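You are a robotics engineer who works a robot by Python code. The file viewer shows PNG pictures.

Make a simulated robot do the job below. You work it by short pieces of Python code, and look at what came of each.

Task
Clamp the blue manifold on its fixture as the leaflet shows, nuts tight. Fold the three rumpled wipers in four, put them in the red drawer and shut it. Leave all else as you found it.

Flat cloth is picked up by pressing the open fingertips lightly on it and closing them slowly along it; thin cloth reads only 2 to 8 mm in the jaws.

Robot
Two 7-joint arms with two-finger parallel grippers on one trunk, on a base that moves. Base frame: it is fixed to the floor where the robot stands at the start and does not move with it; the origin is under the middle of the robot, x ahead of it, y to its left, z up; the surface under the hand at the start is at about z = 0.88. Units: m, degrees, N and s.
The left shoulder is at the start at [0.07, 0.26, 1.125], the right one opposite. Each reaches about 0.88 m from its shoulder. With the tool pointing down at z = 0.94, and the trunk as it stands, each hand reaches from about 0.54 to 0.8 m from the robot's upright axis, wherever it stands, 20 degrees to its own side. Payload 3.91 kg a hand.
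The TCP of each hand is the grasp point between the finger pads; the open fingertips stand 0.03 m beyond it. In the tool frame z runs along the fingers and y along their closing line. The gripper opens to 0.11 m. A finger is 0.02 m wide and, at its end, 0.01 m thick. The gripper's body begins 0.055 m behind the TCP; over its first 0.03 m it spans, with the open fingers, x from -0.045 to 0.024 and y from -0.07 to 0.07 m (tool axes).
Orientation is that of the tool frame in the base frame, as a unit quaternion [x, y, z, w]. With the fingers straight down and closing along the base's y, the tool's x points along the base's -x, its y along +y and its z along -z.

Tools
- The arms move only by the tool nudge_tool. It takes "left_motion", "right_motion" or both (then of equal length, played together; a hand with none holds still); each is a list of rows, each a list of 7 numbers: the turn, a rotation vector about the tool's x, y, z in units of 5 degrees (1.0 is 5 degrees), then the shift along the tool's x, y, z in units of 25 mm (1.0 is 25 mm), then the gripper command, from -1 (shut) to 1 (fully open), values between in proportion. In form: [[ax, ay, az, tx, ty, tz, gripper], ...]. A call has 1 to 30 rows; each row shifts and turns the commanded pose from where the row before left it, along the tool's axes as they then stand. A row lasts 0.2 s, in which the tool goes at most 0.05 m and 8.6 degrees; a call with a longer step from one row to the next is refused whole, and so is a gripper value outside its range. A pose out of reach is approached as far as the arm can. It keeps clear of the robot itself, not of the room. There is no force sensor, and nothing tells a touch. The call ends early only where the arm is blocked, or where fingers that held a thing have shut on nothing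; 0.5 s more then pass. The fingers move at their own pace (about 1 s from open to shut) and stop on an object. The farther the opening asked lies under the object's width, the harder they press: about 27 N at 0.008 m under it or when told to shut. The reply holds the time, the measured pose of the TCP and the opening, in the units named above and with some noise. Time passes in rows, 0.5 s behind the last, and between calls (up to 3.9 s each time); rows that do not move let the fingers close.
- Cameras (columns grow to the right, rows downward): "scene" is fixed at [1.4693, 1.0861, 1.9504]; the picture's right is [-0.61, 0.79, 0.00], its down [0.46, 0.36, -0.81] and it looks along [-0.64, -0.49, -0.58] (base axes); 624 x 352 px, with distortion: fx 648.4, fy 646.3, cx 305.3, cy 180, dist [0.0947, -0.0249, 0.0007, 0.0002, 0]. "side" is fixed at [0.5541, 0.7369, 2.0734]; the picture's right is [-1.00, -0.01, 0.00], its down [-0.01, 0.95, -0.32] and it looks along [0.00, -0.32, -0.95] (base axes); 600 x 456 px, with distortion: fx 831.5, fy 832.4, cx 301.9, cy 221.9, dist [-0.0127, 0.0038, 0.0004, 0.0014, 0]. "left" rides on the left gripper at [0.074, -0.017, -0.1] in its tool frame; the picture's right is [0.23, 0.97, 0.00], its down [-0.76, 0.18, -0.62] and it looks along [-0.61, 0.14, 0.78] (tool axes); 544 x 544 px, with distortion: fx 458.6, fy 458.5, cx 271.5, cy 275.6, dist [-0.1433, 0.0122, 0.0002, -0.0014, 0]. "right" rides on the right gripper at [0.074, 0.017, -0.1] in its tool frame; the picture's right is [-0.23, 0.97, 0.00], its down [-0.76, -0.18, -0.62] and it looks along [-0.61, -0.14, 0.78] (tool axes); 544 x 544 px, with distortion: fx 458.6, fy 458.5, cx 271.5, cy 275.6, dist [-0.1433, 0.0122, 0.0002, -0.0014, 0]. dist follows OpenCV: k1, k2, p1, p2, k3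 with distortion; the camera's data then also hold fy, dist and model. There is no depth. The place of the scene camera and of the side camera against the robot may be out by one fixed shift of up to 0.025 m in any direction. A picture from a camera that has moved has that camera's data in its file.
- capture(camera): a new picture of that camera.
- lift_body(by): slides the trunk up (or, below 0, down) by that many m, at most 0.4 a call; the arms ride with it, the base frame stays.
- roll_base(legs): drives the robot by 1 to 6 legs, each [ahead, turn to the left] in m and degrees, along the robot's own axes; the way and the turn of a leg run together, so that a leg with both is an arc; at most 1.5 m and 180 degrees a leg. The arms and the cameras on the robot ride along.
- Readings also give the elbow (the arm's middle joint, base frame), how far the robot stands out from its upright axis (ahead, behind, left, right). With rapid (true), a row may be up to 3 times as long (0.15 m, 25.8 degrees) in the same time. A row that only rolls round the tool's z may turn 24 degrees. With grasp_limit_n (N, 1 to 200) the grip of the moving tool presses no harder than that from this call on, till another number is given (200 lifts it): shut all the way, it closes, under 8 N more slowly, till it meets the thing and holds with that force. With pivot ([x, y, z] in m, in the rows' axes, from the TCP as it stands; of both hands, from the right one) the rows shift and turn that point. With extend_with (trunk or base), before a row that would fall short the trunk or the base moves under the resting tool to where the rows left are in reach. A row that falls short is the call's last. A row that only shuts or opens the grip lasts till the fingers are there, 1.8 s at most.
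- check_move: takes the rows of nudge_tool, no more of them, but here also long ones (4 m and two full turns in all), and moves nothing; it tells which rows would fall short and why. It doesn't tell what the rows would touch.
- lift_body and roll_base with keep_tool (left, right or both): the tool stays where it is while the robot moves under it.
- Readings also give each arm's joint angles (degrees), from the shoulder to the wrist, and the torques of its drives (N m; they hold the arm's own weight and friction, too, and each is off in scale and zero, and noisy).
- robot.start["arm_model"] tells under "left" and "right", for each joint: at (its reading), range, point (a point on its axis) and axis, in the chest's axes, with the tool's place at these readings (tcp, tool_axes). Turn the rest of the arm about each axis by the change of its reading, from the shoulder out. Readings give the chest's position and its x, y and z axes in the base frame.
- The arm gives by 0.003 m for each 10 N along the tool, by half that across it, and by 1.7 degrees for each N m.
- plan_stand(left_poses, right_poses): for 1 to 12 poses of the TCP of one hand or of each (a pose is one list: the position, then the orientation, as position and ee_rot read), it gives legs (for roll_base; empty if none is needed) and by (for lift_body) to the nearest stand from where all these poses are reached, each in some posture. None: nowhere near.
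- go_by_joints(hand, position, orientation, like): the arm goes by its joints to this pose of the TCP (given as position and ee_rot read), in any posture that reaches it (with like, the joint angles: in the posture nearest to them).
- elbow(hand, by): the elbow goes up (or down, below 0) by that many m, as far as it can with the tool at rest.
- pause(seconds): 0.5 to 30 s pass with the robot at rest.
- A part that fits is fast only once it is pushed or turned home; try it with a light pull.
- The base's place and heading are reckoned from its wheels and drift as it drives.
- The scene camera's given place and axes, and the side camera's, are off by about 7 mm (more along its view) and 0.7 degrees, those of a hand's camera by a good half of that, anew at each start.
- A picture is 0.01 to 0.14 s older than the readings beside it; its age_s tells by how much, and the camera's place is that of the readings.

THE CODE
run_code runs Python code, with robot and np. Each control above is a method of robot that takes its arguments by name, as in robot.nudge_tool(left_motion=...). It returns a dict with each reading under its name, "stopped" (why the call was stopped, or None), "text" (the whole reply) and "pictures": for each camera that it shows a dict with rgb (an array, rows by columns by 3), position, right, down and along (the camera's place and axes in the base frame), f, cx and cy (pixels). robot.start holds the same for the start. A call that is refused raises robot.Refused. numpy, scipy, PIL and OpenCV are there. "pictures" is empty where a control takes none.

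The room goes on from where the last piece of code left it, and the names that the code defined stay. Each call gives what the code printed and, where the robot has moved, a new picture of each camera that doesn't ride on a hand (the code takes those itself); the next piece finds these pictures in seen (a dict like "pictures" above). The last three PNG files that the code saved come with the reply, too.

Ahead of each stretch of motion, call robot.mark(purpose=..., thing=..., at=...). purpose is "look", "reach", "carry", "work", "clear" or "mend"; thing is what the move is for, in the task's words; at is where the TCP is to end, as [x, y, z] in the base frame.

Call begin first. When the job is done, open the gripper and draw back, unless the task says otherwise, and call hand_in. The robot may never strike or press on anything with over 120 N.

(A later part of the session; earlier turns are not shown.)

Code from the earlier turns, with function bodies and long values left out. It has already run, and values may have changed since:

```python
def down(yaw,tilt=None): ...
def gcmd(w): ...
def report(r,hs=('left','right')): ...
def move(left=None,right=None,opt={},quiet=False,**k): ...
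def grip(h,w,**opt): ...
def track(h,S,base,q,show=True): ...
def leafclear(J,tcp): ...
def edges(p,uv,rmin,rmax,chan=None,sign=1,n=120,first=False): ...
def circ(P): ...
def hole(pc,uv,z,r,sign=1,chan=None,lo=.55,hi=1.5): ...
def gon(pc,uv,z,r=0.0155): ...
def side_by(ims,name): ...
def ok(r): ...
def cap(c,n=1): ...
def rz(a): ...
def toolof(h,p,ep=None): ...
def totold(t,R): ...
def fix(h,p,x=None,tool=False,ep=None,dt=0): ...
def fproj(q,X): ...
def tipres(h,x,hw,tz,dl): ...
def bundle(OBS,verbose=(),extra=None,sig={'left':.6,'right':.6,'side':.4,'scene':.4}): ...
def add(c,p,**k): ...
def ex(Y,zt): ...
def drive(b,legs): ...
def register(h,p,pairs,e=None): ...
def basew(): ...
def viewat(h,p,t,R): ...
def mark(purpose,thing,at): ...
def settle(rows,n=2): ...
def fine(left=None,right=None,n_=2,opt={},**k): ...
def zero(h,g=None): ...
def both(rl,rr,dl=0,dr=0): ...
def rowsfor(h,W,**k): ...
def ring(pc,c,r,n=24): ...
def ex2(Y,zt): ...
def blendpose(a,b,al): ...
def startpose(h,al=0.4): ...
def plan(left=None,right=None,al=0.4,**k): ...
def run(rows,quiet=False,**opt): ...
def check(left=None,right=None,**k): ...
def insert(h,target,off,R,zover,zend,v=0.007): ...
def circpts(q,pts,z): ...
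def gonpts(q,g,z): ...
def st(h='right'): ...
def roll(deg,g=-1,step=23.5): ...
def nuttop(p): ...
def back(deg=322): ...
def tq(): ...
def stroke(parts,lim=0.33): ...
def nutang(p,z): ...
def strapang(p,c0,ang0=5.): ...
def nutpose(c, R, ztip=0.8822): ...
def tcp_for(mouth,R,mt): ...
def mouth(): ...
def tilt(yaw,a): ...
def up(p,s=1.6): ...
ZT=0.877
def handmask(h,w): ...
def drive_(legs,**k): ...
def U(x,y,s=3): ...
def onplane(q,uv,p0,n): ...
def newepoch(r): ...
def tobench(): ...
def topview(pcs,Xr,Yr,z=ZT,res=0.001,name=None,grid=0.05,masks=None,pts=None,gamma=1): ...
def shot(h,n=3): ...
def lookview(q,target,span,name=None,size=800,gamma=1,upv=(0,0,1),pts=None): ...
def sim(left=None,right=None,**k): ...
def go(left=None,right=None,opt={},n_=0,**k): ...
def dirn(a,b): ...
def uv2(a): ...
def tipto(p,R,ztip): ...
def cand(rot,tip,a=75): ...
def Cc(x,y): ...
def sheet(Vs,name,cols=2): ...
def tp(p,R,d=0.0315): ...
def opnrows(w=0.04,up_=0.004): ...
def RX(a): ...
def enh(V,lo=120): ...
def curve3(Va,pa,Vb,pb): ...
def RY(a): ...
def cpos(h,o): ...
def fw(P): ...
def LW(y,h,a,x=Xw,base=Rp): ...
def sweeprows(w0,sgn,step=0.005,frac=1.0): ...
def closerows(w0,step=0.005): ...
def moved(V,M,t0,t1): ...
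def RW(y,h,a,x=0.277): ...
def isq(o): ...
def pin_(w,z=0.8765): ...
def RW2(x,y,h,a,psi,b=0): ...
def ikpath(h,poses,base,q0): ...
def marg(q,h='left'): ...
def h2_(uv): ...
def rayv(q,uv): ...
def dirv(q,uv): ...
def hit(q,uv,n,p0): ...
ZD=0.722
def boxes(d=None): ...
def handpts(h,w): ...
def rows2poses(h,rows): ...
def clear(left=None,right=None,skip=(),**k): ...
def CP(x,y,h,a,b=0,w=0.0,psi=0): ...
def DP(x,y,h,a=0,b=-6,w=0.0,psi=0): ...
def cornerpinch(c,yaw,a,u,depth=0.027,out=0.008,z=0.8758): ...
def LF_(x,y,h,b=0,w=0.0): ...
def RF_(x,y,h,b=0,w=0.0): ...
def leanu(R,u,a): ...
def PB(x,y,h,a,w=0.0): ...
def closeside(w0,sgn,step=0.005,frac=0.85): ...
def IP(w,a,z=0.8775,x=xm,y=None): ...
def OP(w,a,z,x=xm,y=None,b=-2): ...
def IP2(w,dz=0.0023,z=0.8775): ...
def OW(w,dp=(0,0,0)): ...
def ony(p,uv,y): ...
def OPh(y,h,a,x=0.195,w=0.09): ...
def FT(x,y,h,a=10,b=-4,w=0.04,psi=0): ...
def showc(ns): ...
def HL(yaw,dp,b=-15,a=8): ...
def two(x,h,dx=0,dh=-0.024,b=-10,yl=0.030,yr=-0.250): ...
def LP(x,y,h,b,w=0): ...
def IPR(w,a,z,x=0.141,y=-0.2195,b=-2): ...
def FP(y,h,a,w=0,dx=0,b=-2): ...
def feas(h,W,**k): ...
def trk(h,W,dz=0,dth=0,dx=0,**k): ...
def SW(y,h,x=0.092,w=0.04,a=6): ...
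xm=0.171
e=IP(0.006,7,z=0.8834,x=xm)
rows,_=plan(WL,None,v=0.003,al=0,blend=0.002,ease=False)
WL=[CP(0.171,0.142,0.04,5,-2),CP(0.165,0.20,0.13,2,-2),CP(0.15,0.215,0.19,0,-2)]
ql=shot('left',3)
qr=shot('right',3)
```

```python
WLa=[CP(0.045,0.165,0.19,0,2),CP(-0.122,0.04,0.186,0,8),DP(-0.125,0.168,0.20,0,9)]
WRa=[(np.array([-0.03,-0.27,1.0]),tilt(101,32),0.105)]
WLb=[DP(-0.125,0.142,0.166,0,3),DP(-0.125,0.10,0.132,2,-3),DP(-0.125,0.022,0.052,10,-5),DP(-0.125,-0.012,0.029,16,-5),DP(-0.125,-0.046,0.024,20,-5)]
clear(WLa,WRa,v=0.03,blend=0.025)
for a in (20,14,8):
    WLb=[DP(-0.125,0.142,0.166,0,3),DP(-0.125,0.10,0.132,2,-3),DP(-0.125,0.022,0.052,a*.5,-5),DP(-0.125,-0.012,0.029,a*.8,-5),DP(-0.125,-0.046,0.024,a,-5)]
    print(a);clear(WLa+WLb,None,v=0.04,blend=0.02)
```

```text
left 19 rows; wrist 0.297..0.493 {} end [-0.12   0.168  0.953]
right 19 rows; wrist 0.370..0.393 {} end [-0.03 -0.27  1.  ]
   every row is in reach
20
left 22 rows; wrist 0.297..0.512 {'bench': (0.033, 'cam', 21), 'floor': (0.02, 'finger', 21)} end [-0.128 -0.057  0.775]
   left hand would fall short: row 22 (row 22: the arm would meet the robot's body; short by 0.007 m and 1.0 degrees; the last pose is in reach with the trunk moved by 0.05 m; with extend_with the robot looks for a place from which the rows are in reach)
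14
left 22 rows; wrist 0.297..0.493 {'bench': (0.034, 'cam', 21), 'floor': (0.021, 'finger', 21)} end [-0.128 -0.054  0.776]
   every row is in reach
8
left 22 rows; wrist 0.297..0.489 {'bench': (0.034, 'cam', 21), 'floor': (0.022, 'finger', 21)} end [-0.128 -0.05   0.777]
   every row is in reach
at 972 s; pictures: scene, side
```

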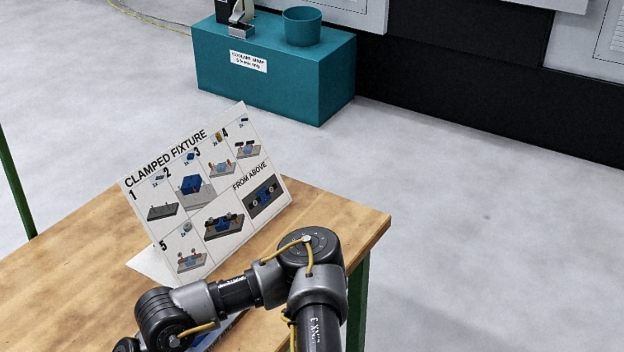

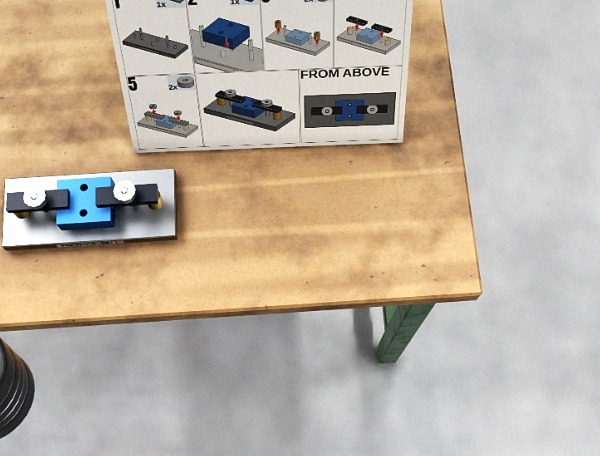

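```python
mark('carry','white wiper',[-0.128,-0.054,0.776])
r=go(WLa,WRa,v=0.028,blend=0.025)
ql=shot('left',1); qr=shot('right',1)
V1=lookview(qr,(-0.125,0.12,ZD+0.08),0.36,'b.png',size=900,gamma=1.0)
```

```text
t 976.2 stopped: None base [1.4021, 1.0059, -83.8] chest z 1.2798
  left [-0.1206  0.1678  0.9532] yaw 179.7 z [-0.151 -0.001 -0.989] w 0.009 q [97.9, 30.1, -120.2, 139.7, -65.0, -6.4, 13.2] tq [15.81, -1.02, 3.96, 1.08, -0.06, 0.08, -0.13] elb [1.871, 0.648, 1.311]
  right [-0.0298 -0.2701  0.9999] yaw 101.3 z [-0.1    0.517 -0.85 ] w 0.105 q [87.1, 56.9, -98.2, 125.9, -54.9, 9.5, 58.9] tq [15.53, -2.03, 7.04, 1.59, 1.09, 0.12, 0.1] elb [0.878, 0.644, 1.264]
at 978 s; pictures: scene, side, b.png
```

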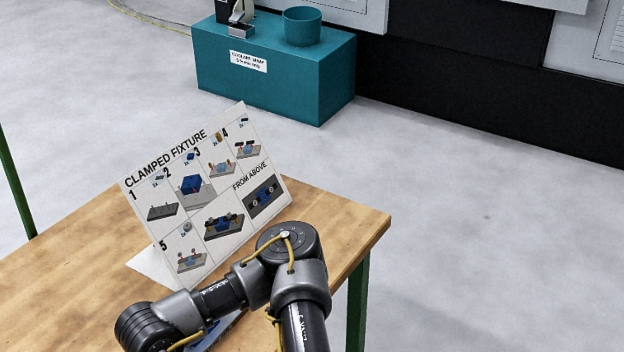

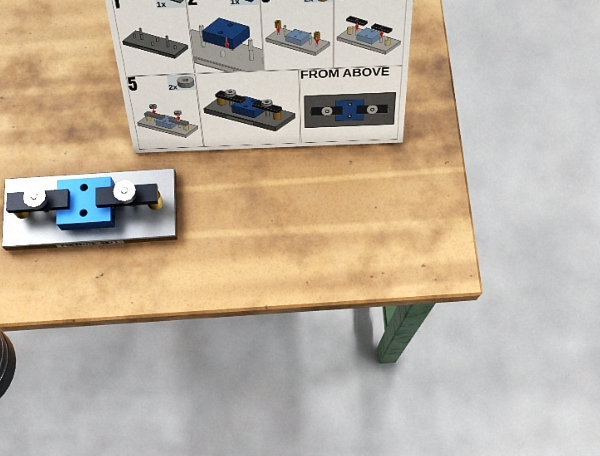

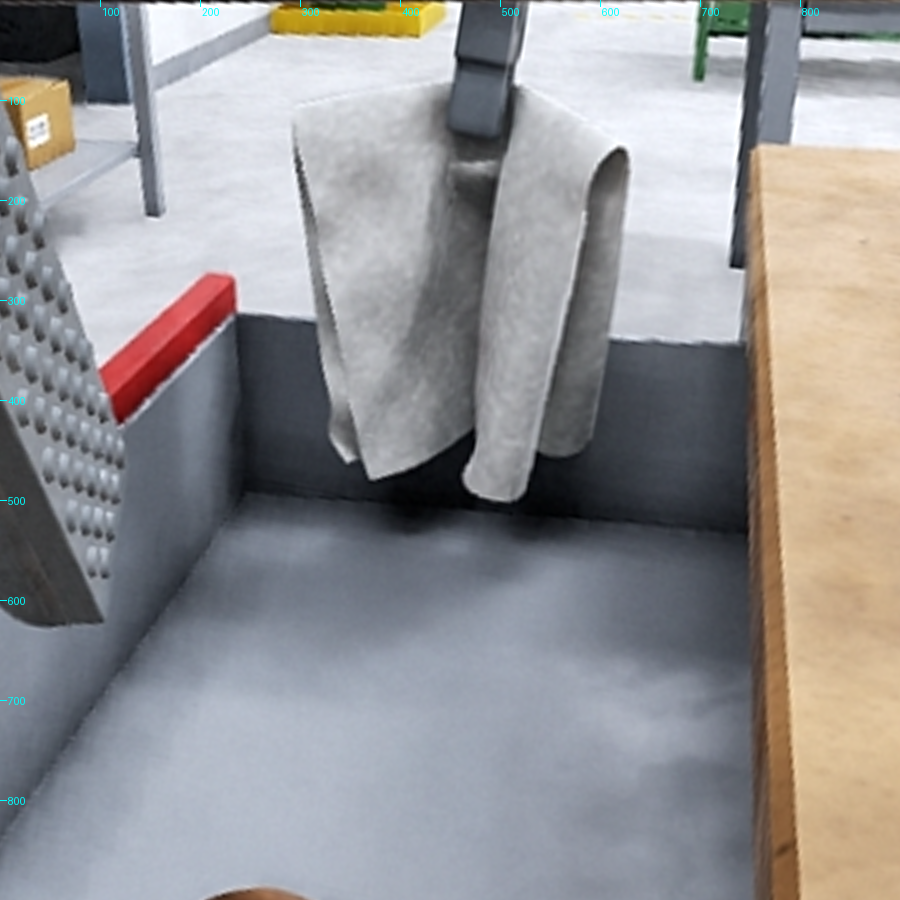

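```python
WLb=[DP(-0.125,0.160,0.180,0,4,psi=12),DP(-0.125,0.125,0.150,0,0,psi=12),DP(-0.125,0.075,0.108,3,-4,psi=9),DP(-0.125,0.04,0.075,6,-5,psi=5)]
clear(WLb,None,v=0.018,blend=0.015)
r=go(WLb,None,v=0.018,blend=0.015)
ql=shot('left',1); qr=shot('right',1)
V1=lookview(qr,(-0.125,0.09,ZD+0.03),0.26,'b.png',size=900,gamma=1.0)
V2=lookview(ql,(-0.125,0.09,ZD+0.02),0.26,'a.png',size=900,upv=(-1,0,0.3),gamma=1.6)
```

```text
left 13 rows; wrist 0.301..0.390 {} end [-0.128  0.037  0.828]
   every row is in reach
t 980.9 stopped: None base [1.4021, 1.0059, -83.8] chest z 1.2778
  left [-0.1275  0.0361  0.8287] yaw -175.4 z [ 0.087  0.104 -0.991] w 0.0087 q [79.6, -4.0, -126.1, 120.8, -72.3, -27.4, 39.9] tq [14.76, -2.14, 4.32, 1.9, -0.32, -0.06, -0.16] elb [1.657, 0.597, 1.192]
at 981 s; pictures: scene, side, b.png, a.png
```

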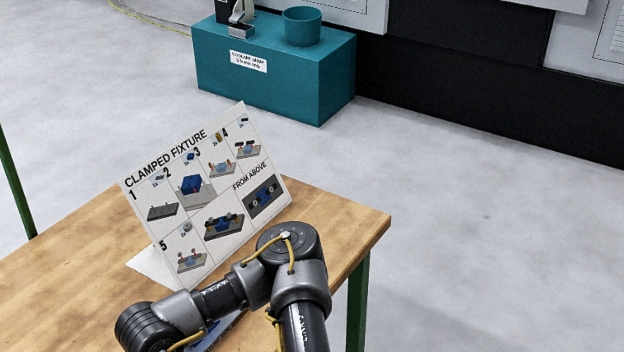

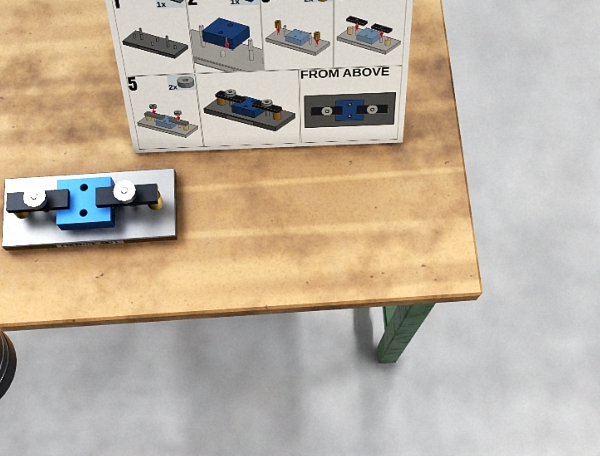

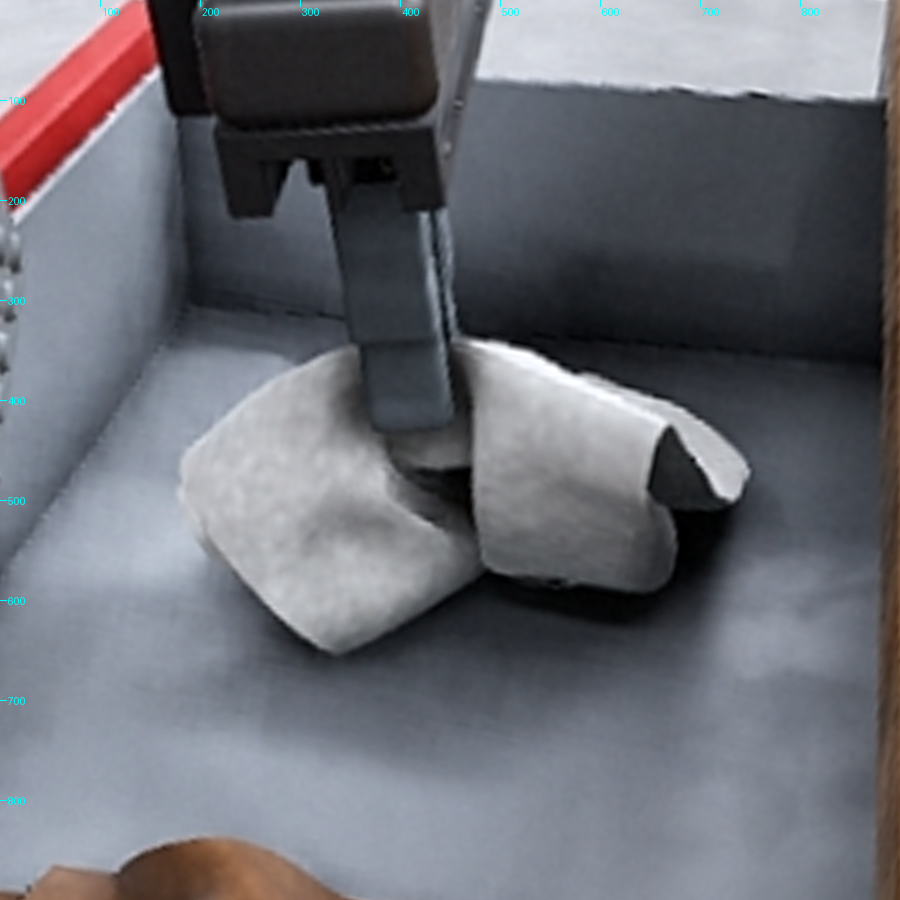

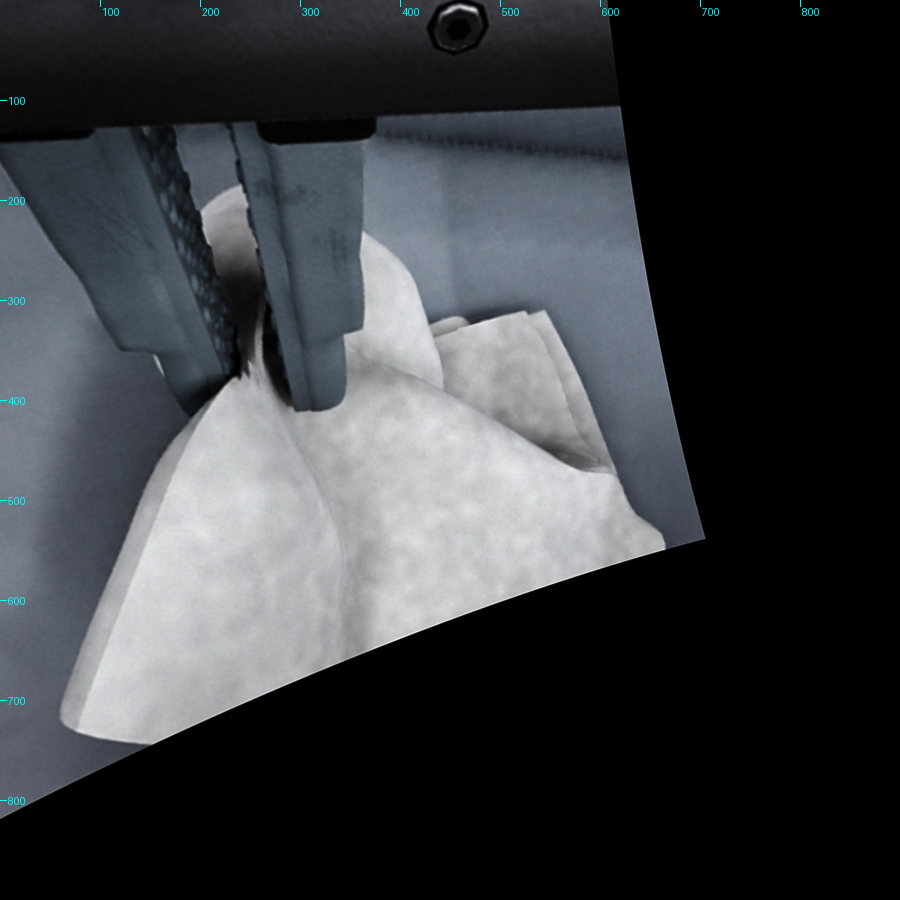

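```python
WLb=[DP(-0.125,0.005,0.045,9,-5,psi=2),DP(-0.125,-0.02,0.030,12,-5),DP(-0.125,-0.046,0.024,14,-5)]
r=go(WLb,None,v=0.012,blend=0.015)
ql=shot('left',1); qr=shot('right',1)
V1=lookview(qr,(-0.125,0.02,ZD+0.02),0.26,'b.png',size=900,gamma=1.0)
V2=lookview(ql,(-0.125,0.0,ZD+0.01),0.26,'a.png',size=900,upv=(-1,0,0.3),gamma=1.6)
```

```text
t 983.5 stopped: None base [1.4021, 1.0059, -83.8] chest z 1.28
  left [-0.129  -0.054   0.7763] yaw 179.6 z [ 0.082  0.236 -0.968] w 0.0087 q [71.7, -20.7, -128.2, 93.6, -74.4, -17.0, 29.0] tq [13.46, -5.36, 4.15, 0.85, -0.53, -0.12, -0.08] elb [1.547, 0.629, 1.153]
at 984 s; pictures: scene, side, b.png, a.png
```

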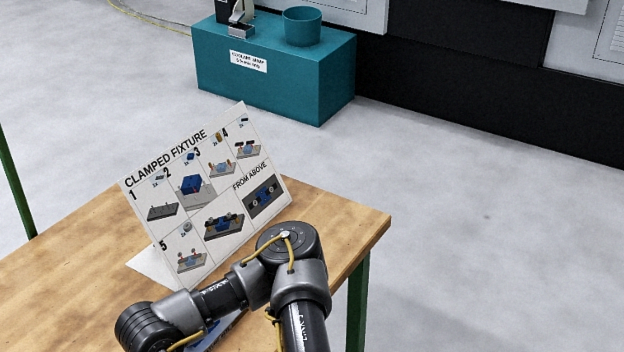

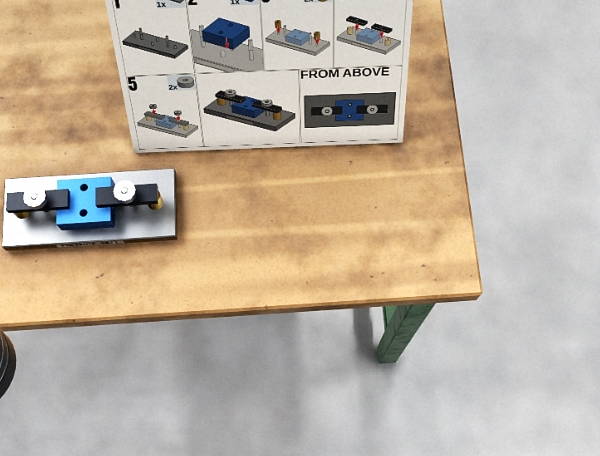

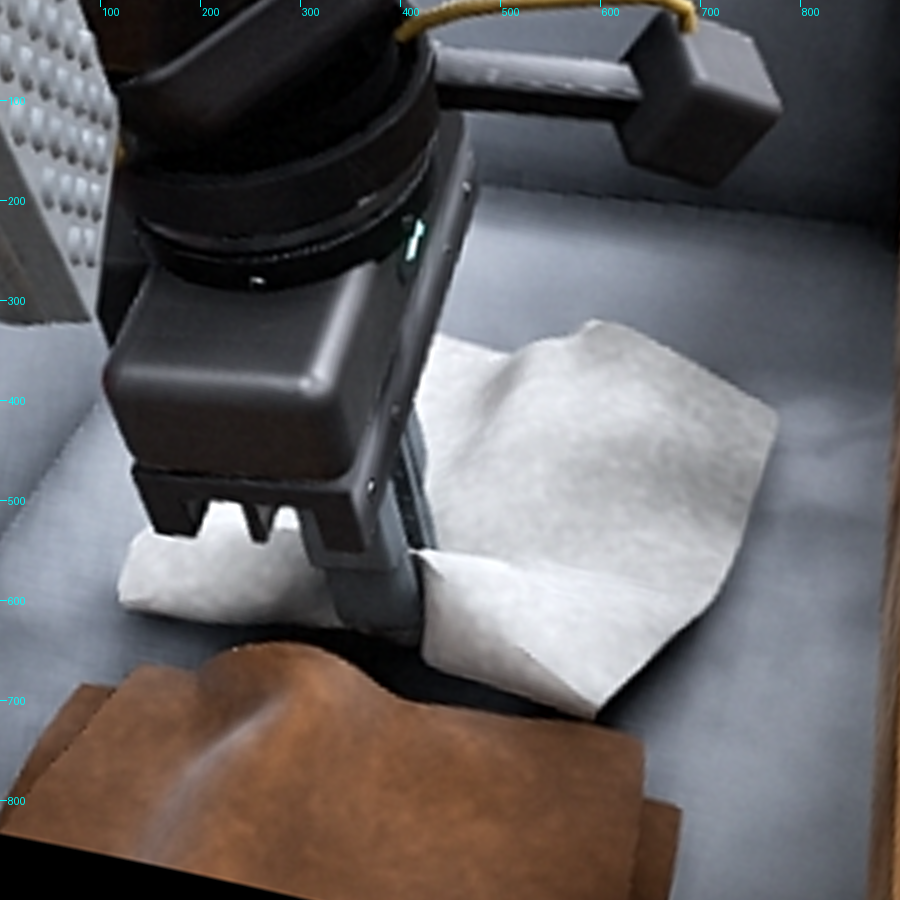

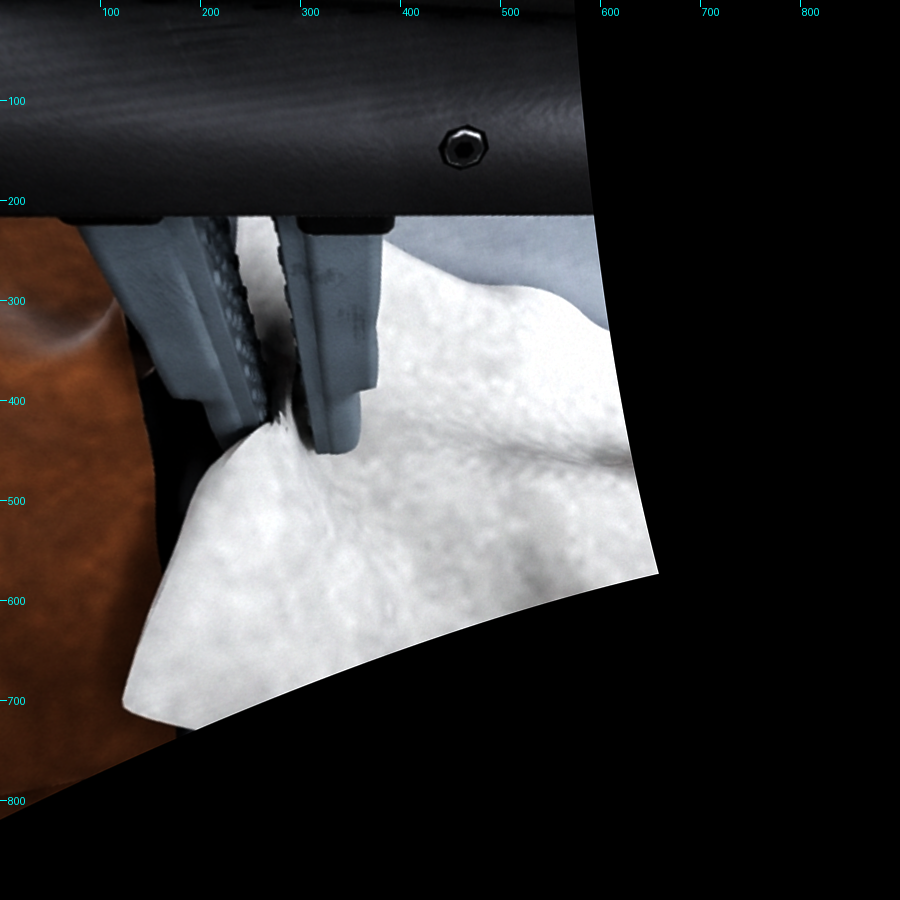

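```python
mark('clear','white wiper',[-0.11,0.04,0.88])
rows,_=plan([DP(-0.125,-0.053,0.028,14,-5,0.032)],None,n=4,al=0); run(rows,quiet=True)
W=[DP(-0.125,-0.052,0.07,10,-5,0.045),DP(-0.10,0.03,0.14,2,-8,0.105)]
clear(W,None,v=0.03)
r=go(W,None,v=0.03,blend=0.025)
ql=shot('left'); qr=shot('right'); ql_w=ql; qr_w=qr
V1=lookview(qr,(-0.125,0.02,ZD+0.02),0.24,'b.png',size=1000,gamma=1.3)
V2=lookview(ql,(-0.125,0.01,ZD+0.01),0.24,'a.png',size=1000,upv=(-1,0,0.3),gamma=2)
topview([ql],(-0.25,-0.01),(-0.12,0.16),z=ZD+0.01,res=0.0003,name='c.png',grid=0.025,gamma=2)
```

```text
left 7 rows; wrist 0.356..0.482 {'bench': (0.042, 'cam', 0), 'floor': (0.035, 'finger', 0)} end [-0.104  0.029  0.893]
   every row is in reach
t 986.3 stopped: None base [1.4021, 1.0059, -83.8] chest z 1.2795
  left [-0.1051  0.0283  0.8939] yaw 179.6 z [ 0.139  0.033 -0.99 ] w 0.105 q [90.2, -3.3, -122.9, 129.0, -70.0, -24.9, 39.0] tq [15.17, -0.9, 3.76, 0.72, -0.4, -0.12, -0.09] elb [1.662, 0.588, 1.264]
at 986 s; pictures: scene, side, b.png, a.png, c.png
```

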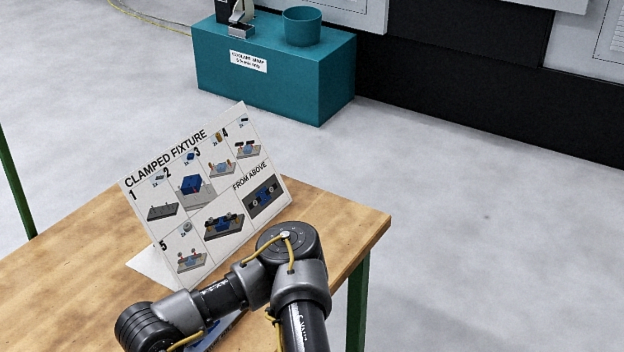

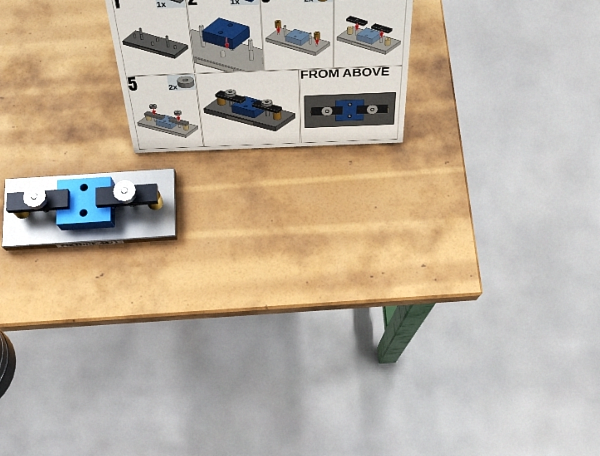

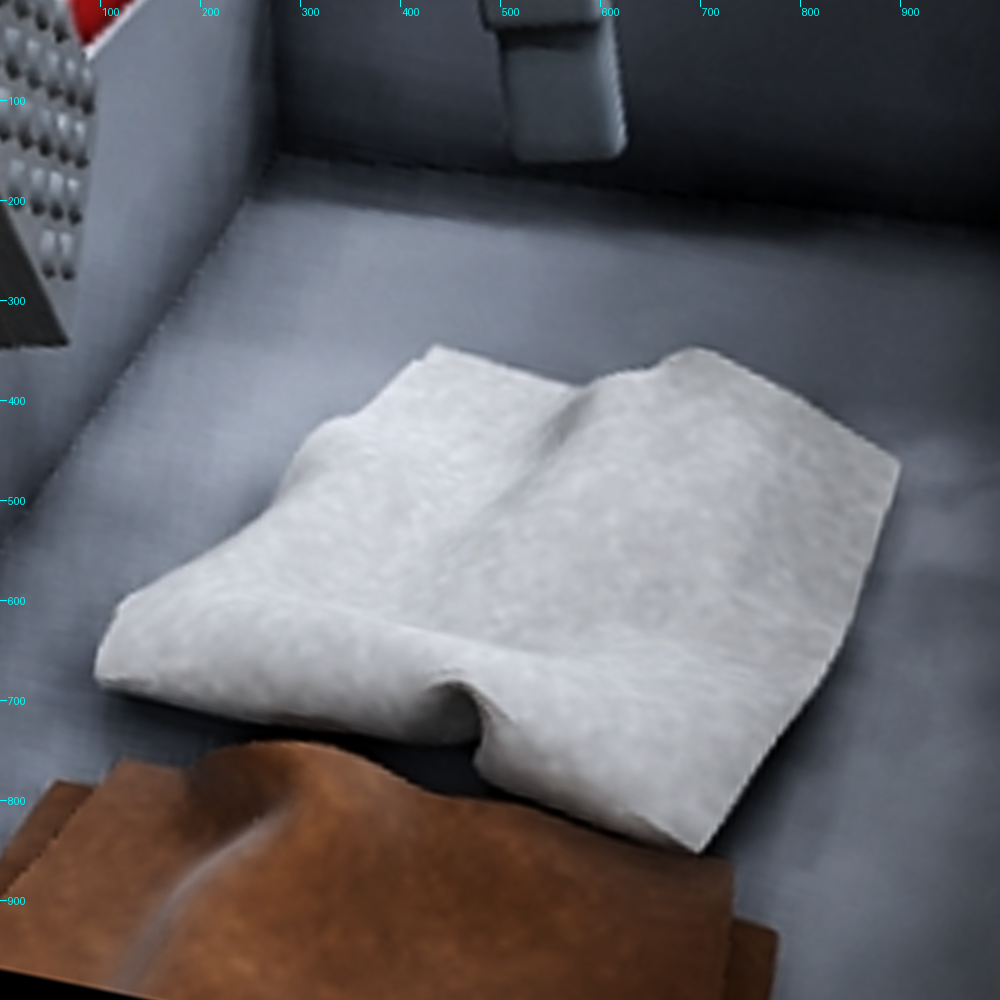

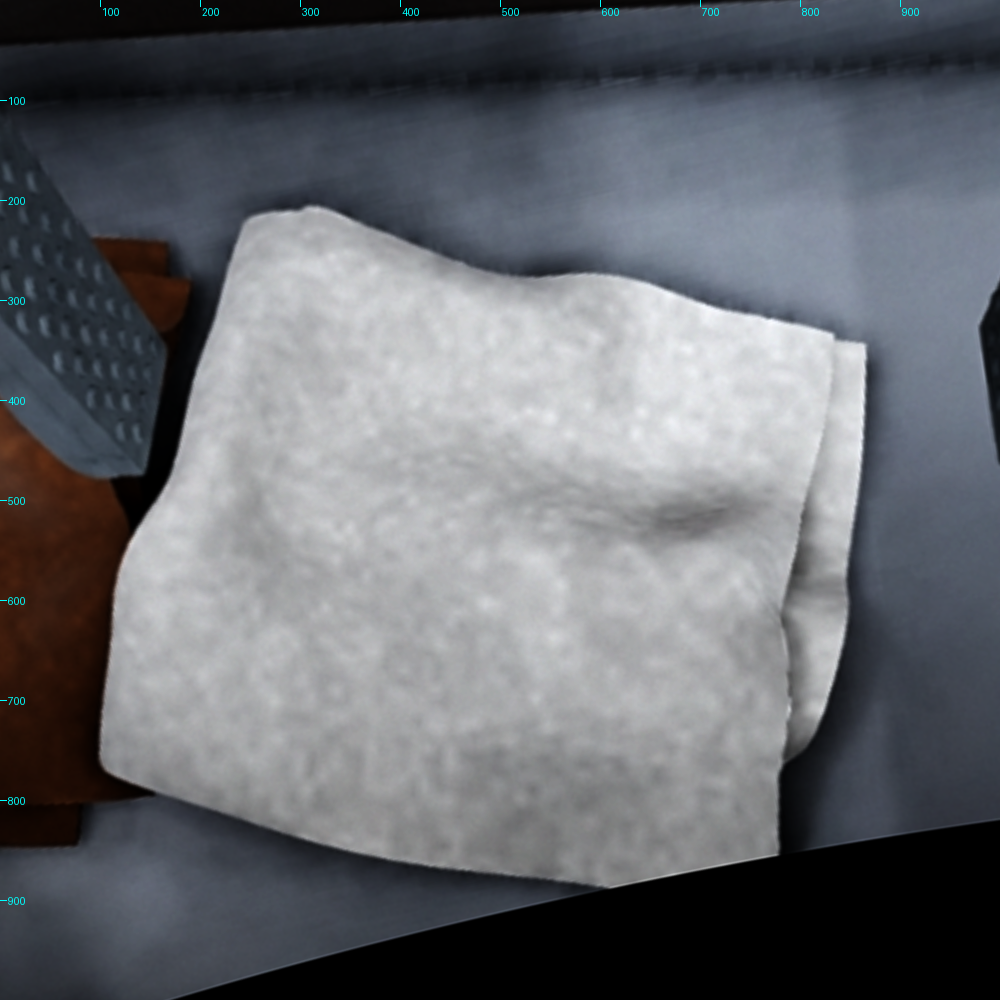

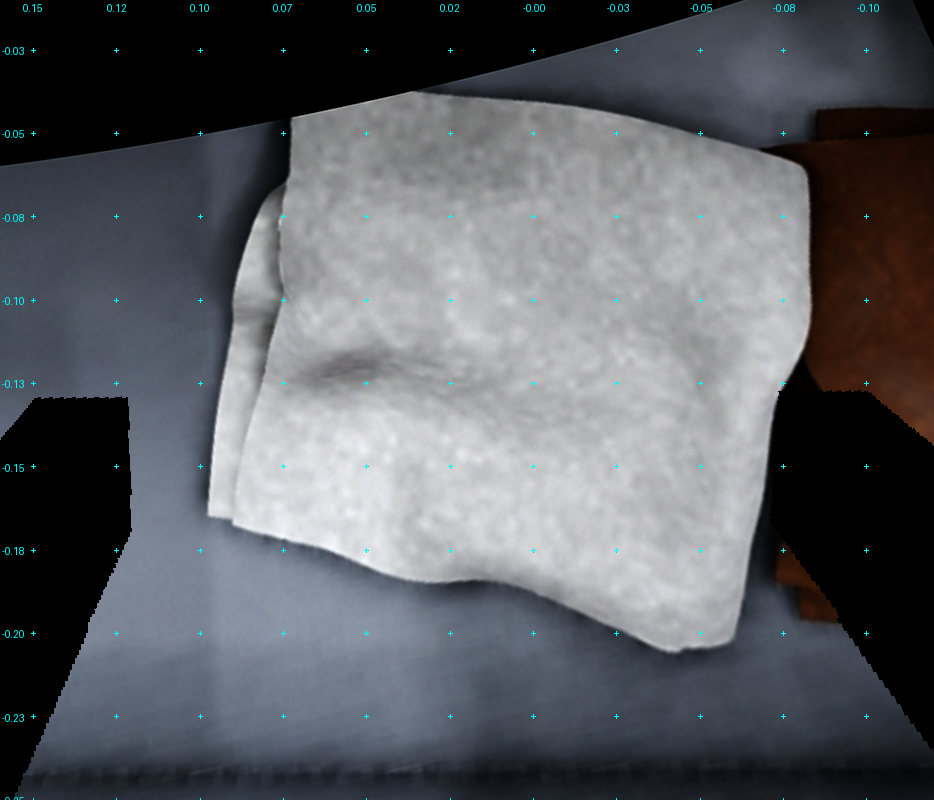

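```python
W=[(np.array([-0.10,0.12,0.915]),RY(-3)@tilt(-140,14),0.105),(np.array([-0.105,0.23,0.89]),tilt(-90,40),0.105)]
clear(W,None,v=0.03)
mark('look','white wiper',W[-1][0])
r=go(W,None,v=0.03,blend=0.03)
ql=shot('left'); ql_w2=ql
V3=lookview(ql,(-0.115,0.06,ZD+0.015),0.2,'a.png',size=1100,gamma=1.3)
```

```text
left 16 rows; wrist 0.342..0.382 {'bench': (0.029, 'finger', 14), 'wallL': (0.037, 'finger', 15)} end [-0.105  0.23   0.89 ]
   every row is in reach
t 990.0 stopped: None base [1.4021, 1.0059, -83.8] chest z 1.2795
  left [-0.1041  0.2301  0.8903] yaw -90.0 z [-0.006 -0.64  -0.769] w 0.105 q [75.6, 70.5, -117.0, 123.1, -29.6, 5.0, 40.2] tq [9.48, 1.84, 4.42, 2.56, 0.66, 0.35, -0.14] elb [2.028, 0.863, 1.228]
at 990 s; pictures: scene, side, a.png
```

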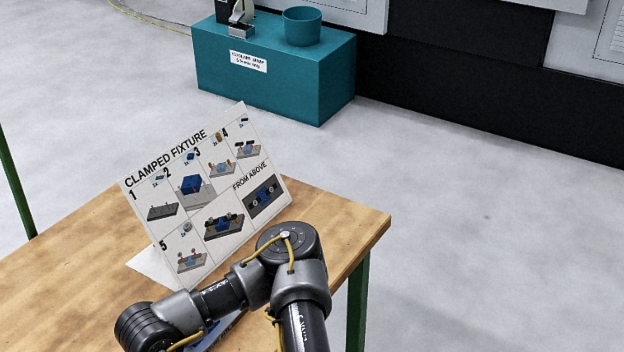

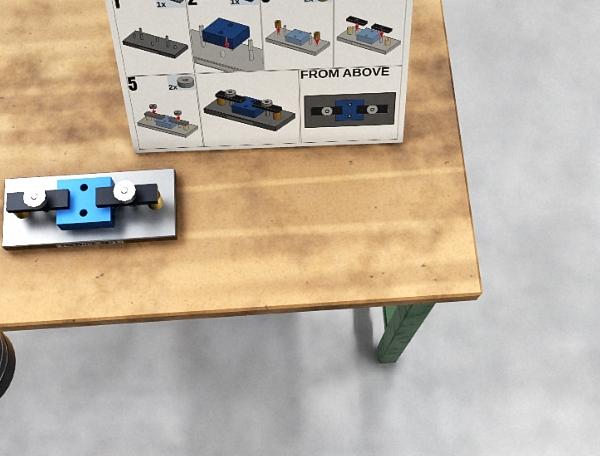

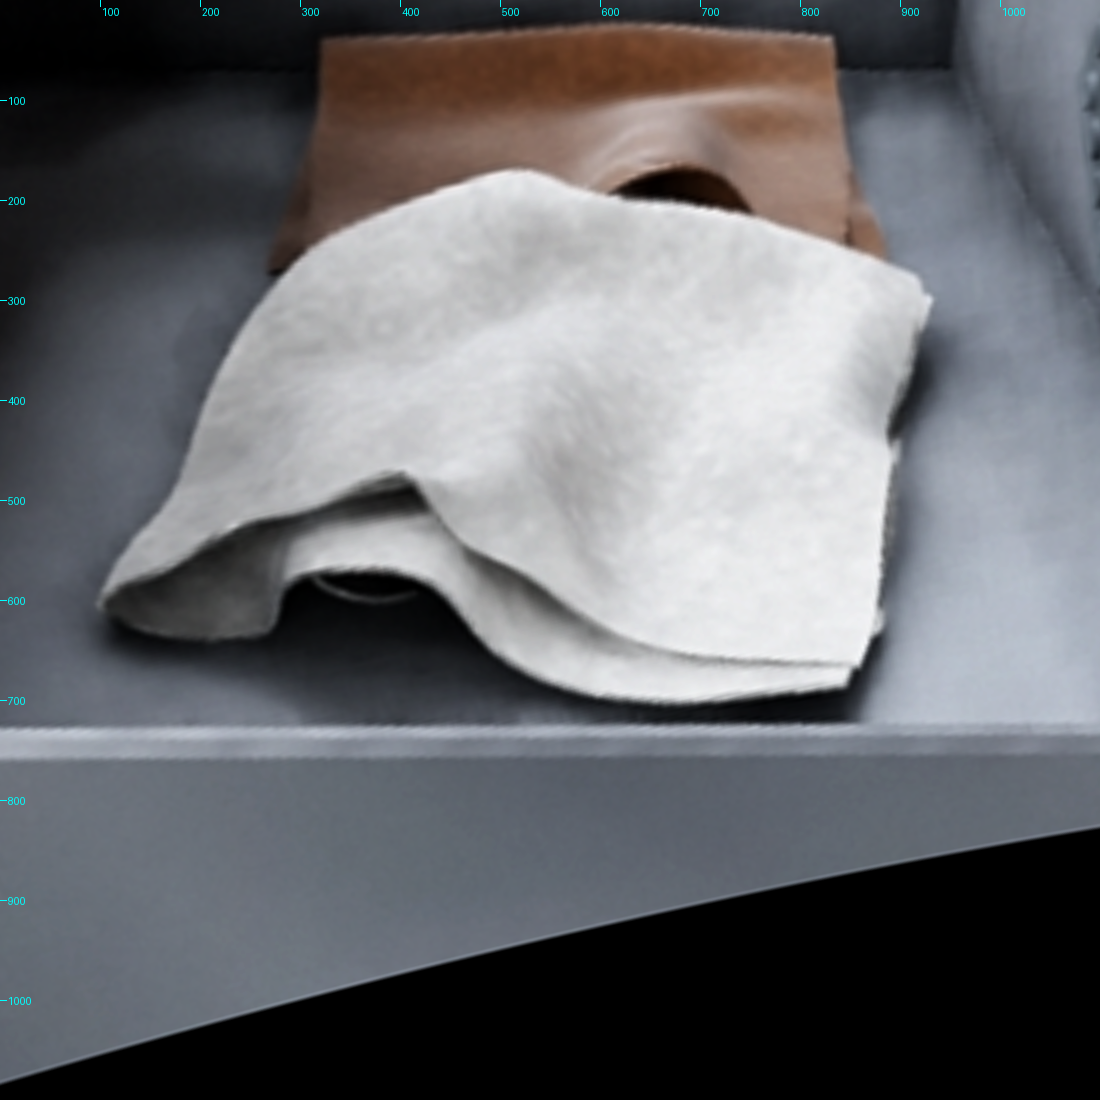

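```python
def TS(x,y,z,b=16,w=0.0,a=5):
    R=RY(b)@tilt(-90,a); return (tp(np.array([x,y,z+0.003]),R),R,w)
W=[(np.array([-0.125,0.13,0.87]),RY(6)@tilt(-90,18),0.03),TS(-0.148,0.052,0.765),TS(-0.148,0.052,0.7325)]
W2=[TS(-0.190,0.044,0.7325,b=20)]
clear(W+W2,None,v=0.025,blend=0.015)
```

```text
left 13 rows; wrist 0.344..0.447 {'bench': (0.035, 'finger', 0), 'front': (0.016, 'body', 12), 'wallL': (0.036, 'finger', 0), 'floor': (0.01, 'finger', 12)} end [-0.179  0.047  0.765]
   every row is in reach
at 990 s; pictures: scene, side
```

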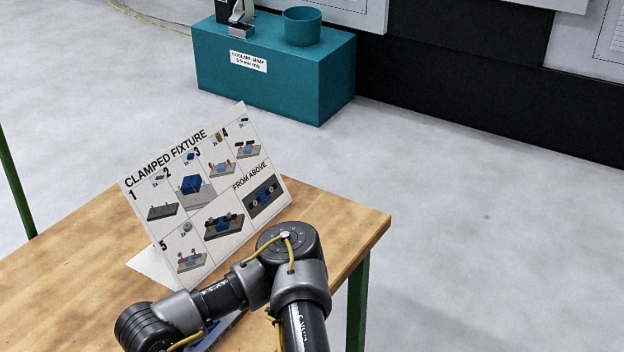

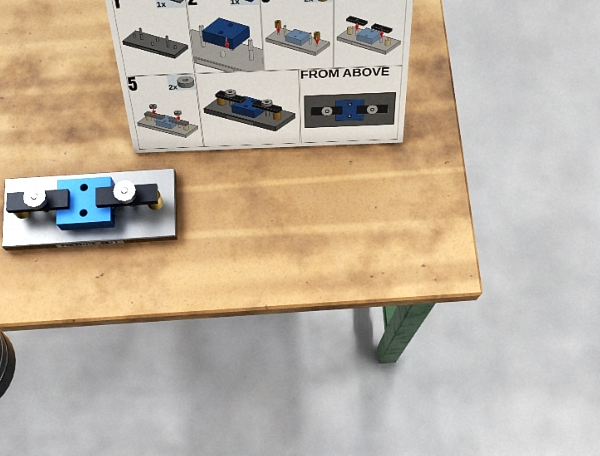

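```python
mark('work','white wiper',TS(-0.186,0.045,0.7325,b=20)[0])
r=go(W,None,v=0.025,blend=0.015,n_=1); dz=st('left')
ql=shot('left')
V3=lookview(ql,(-0.115,0.06,ZD+0.015),0.2,'a.png',size=900,gamma=1.3)
```

```text
t 992.8 stopped: None base [1.4021, 1.0059, -83.7] chest z 1.2796
  left [-0.1393  0.0543  0.7653] yaw -88.9 z [-0.277 -0.085 -0.957] w 0.0 q [70.1, 14.1, -122.9, 106.9, -53.3, -12.7, 88.1] tq [15.79, -1.78, 4.13, 2.32, 0.12, 0.15, -0.15] elb [1.772, 0.631, 1.137]
  meas z 0.7653 cmd z 0.7657  xy err [ 0.     -0.0004]  yaw lag -0.2
at 993 s; pictures: scene, side, a.png
```

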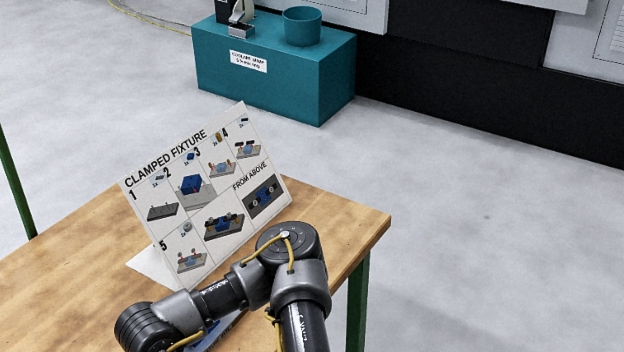

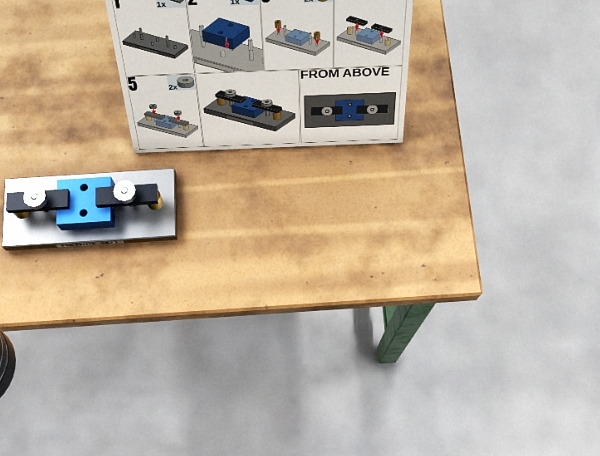

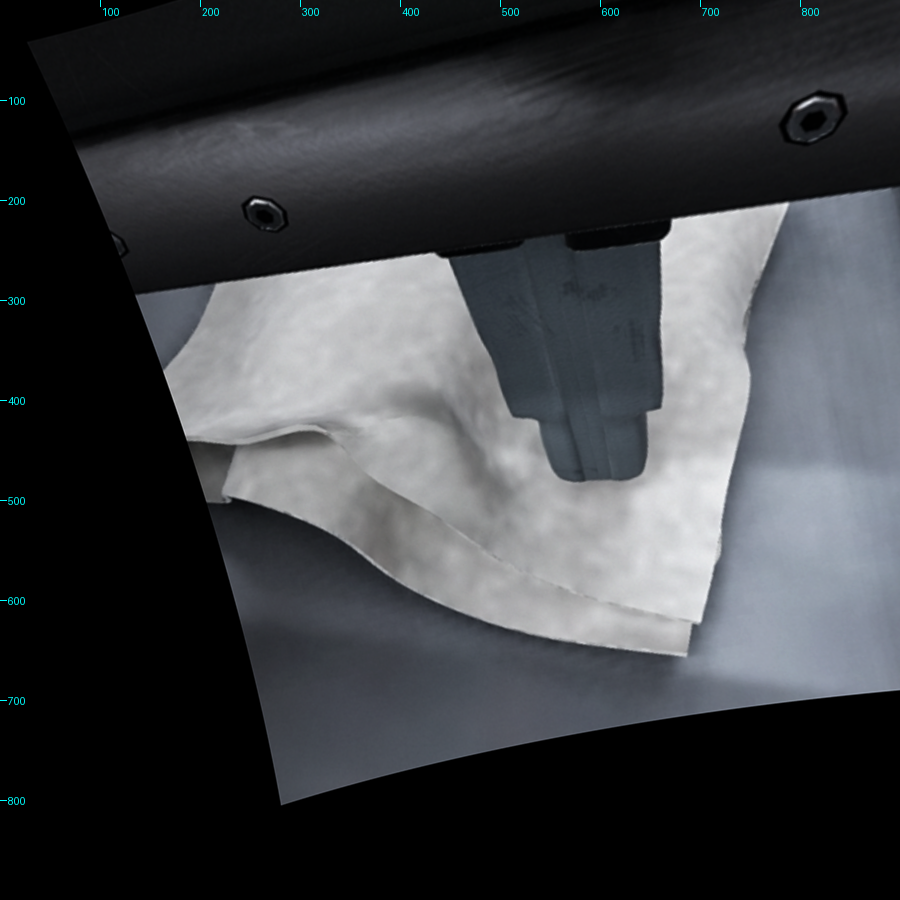

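```python
r=go([TS(-0.148,0.052,0.7283)],None,n=2,al=0); dz=st('left')
r=go([TS(-0.187,0.045,0.7283,b=20)],None,n=2,al=0,ease=False); st('left')
ql=shot('left'); qr=shot('right')
V3=lookview(ql,(-0.145,0.06,ZD+0.015),0.2,'a.png',size=900,gamma=1.3)
V1=lookview(qr,(-0.125,0.02,ZD+0.02),0.24,'b.png',size=900,gamma=1.3)
```

```text
t 993.4 stopped: None base [1.4021, 1.0059, -83.8] chest z 1.2796
  left [-0.1391  0.0541  0.7623] yaw -88.9 z [-0.276 -0.086 -0.957] w 0.0 q [69.8, 14.1, -123.0, 106.4, -53.1, -12.8, 87.7] tq [15.53, -1.61, 3.96, 2.18, 0.05, 0.24, -0.1] elb [1.772, 0.632, 1.135]
  meas z 0.7623 cmd z 0.7615  xy err [ 0.0003 -0.0007]  yaw lag -0.2
t 994.3 stopped: None base [1.4021, 1.0059, -83.8] chest z 1.2803
  left [-0.1767  0.0475  0.7619] yaw -88.5 z [-0.338 -0.083 -0.938] w 0.0 q [67.9, 12.7, -123.7, 108.5, -53.0, -12.6, 91.0] tq [13.56, -1.93, 3.48, 2.29, 0.0, 0.28, -0.12] elb [1.763, 0.635, 1.123]
  meas z 0.7619 cmd z 0.7608  xy err [-0.0004 -0.0002]  yaw lag -0.1
at 994 s; pictures: scene, side, a.png, b.png
```

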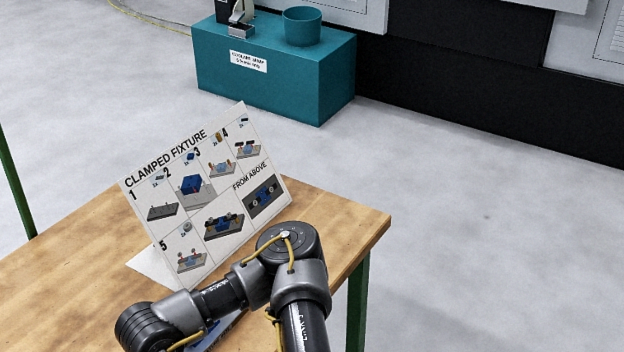

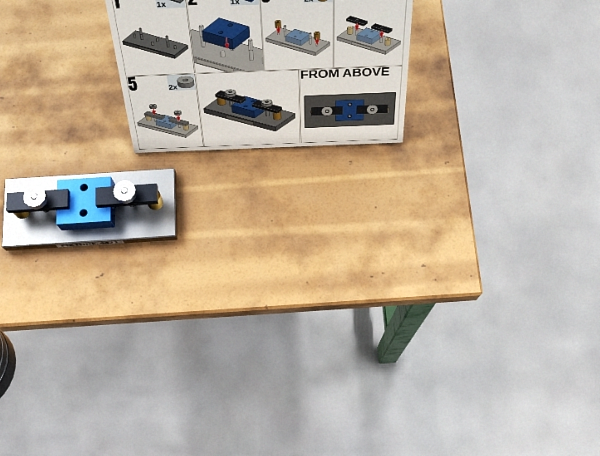

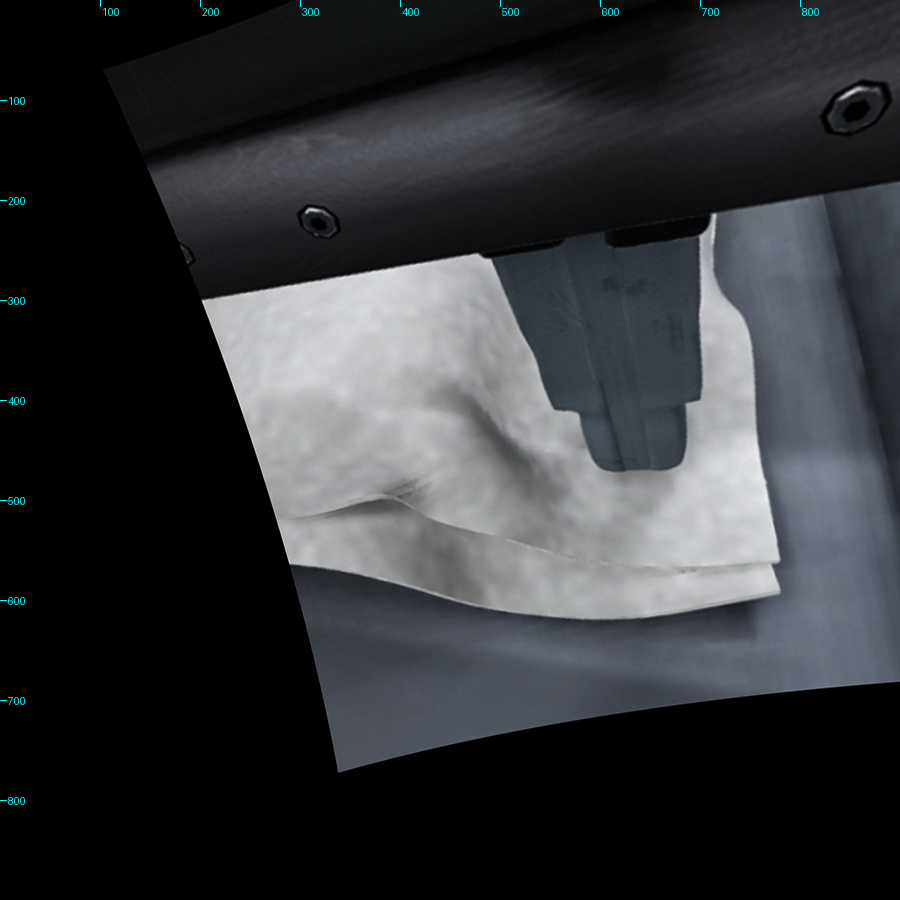

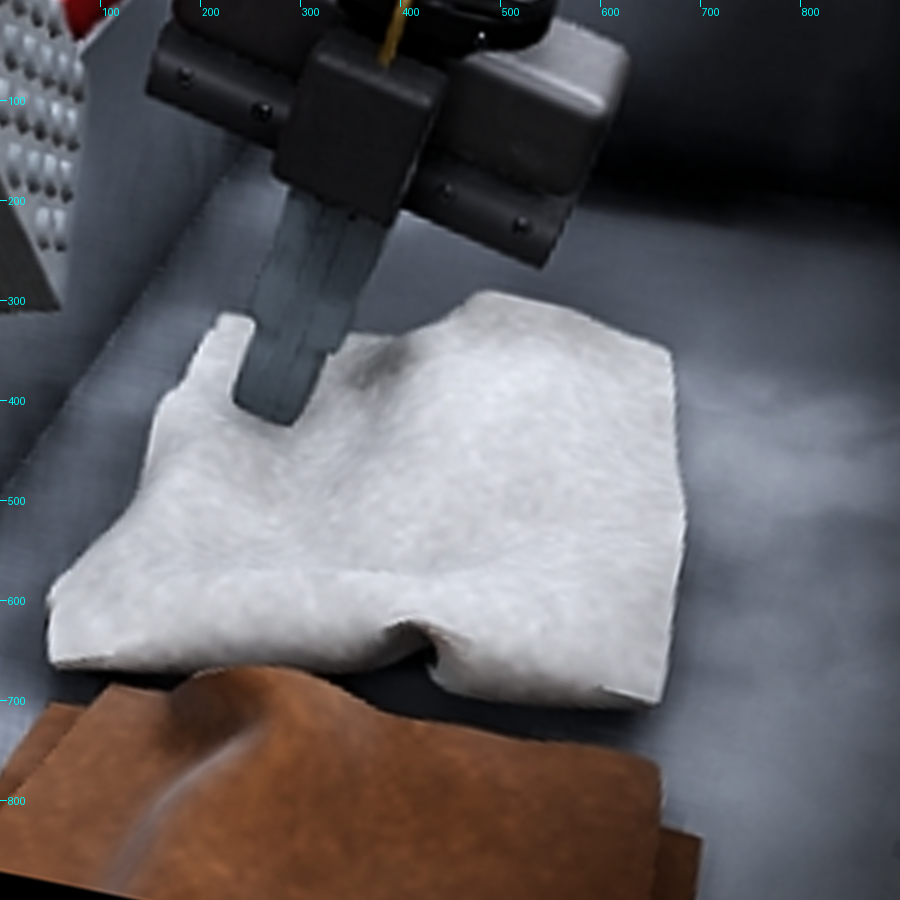

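```python
W=[TS(-0.18,0.045,0.775,b=18),(np.array([-0.135,0.0,0.86]),RY(4)@down(-135),0.03),DP(-0.122,-0.045,0.085,4,-4,0.05)]
clear(W,None,v=0.03,al=0)
mark('mend','white wiper',W[-1][0])
r=go(W,None,v=0.03,blend=0.025,al=0)
ql=shot('left'); qr=shot('right')
V1=lookview(qr,(-0.13,-0.03,ZD+0.02),0.22,'b.png',size=1000,gamma=1.1)
V2=lookview(ql,(-0.13,-0.04,ZD+0.01),0.2,'a.png',size=900,upv=(-1,0,0.3),gamma=1.5)
topview([ql],(-0.25,-0.01),(-0.14,0.10),z=ZD+0.018,res=0.0003,name='c.png',grid=0.025,gamma=1.3)
```

```text
left 16 rows; wrist 0.396..0.435 {'bench': (0.059, 'body', 6), 'front': (0.023, 'body', 0), 'floor': (0.02, 'finger', 0)} end [-0.124 -0.047  0.838]
   every row is in reach
t 997.9 stopped: None base [1.4021, 1.0059, -83.8] chest z 1.2789
  left [-0.1243 -0.0474  0.8384] yaw 179.5 z [ 0.07   0.072 -0.995] w 0.0493 q [82.2, -14.2, -123.8, 111.2, -68.2, -19.2, 34.0] tq [14.47, -2.82, 4.58, 0.7, -0.24, -0.15, -0.13] elb [1.59, 0.601, 1.213]
at 998 s; pictures: scene, side, b.png, a.png, c.png
```

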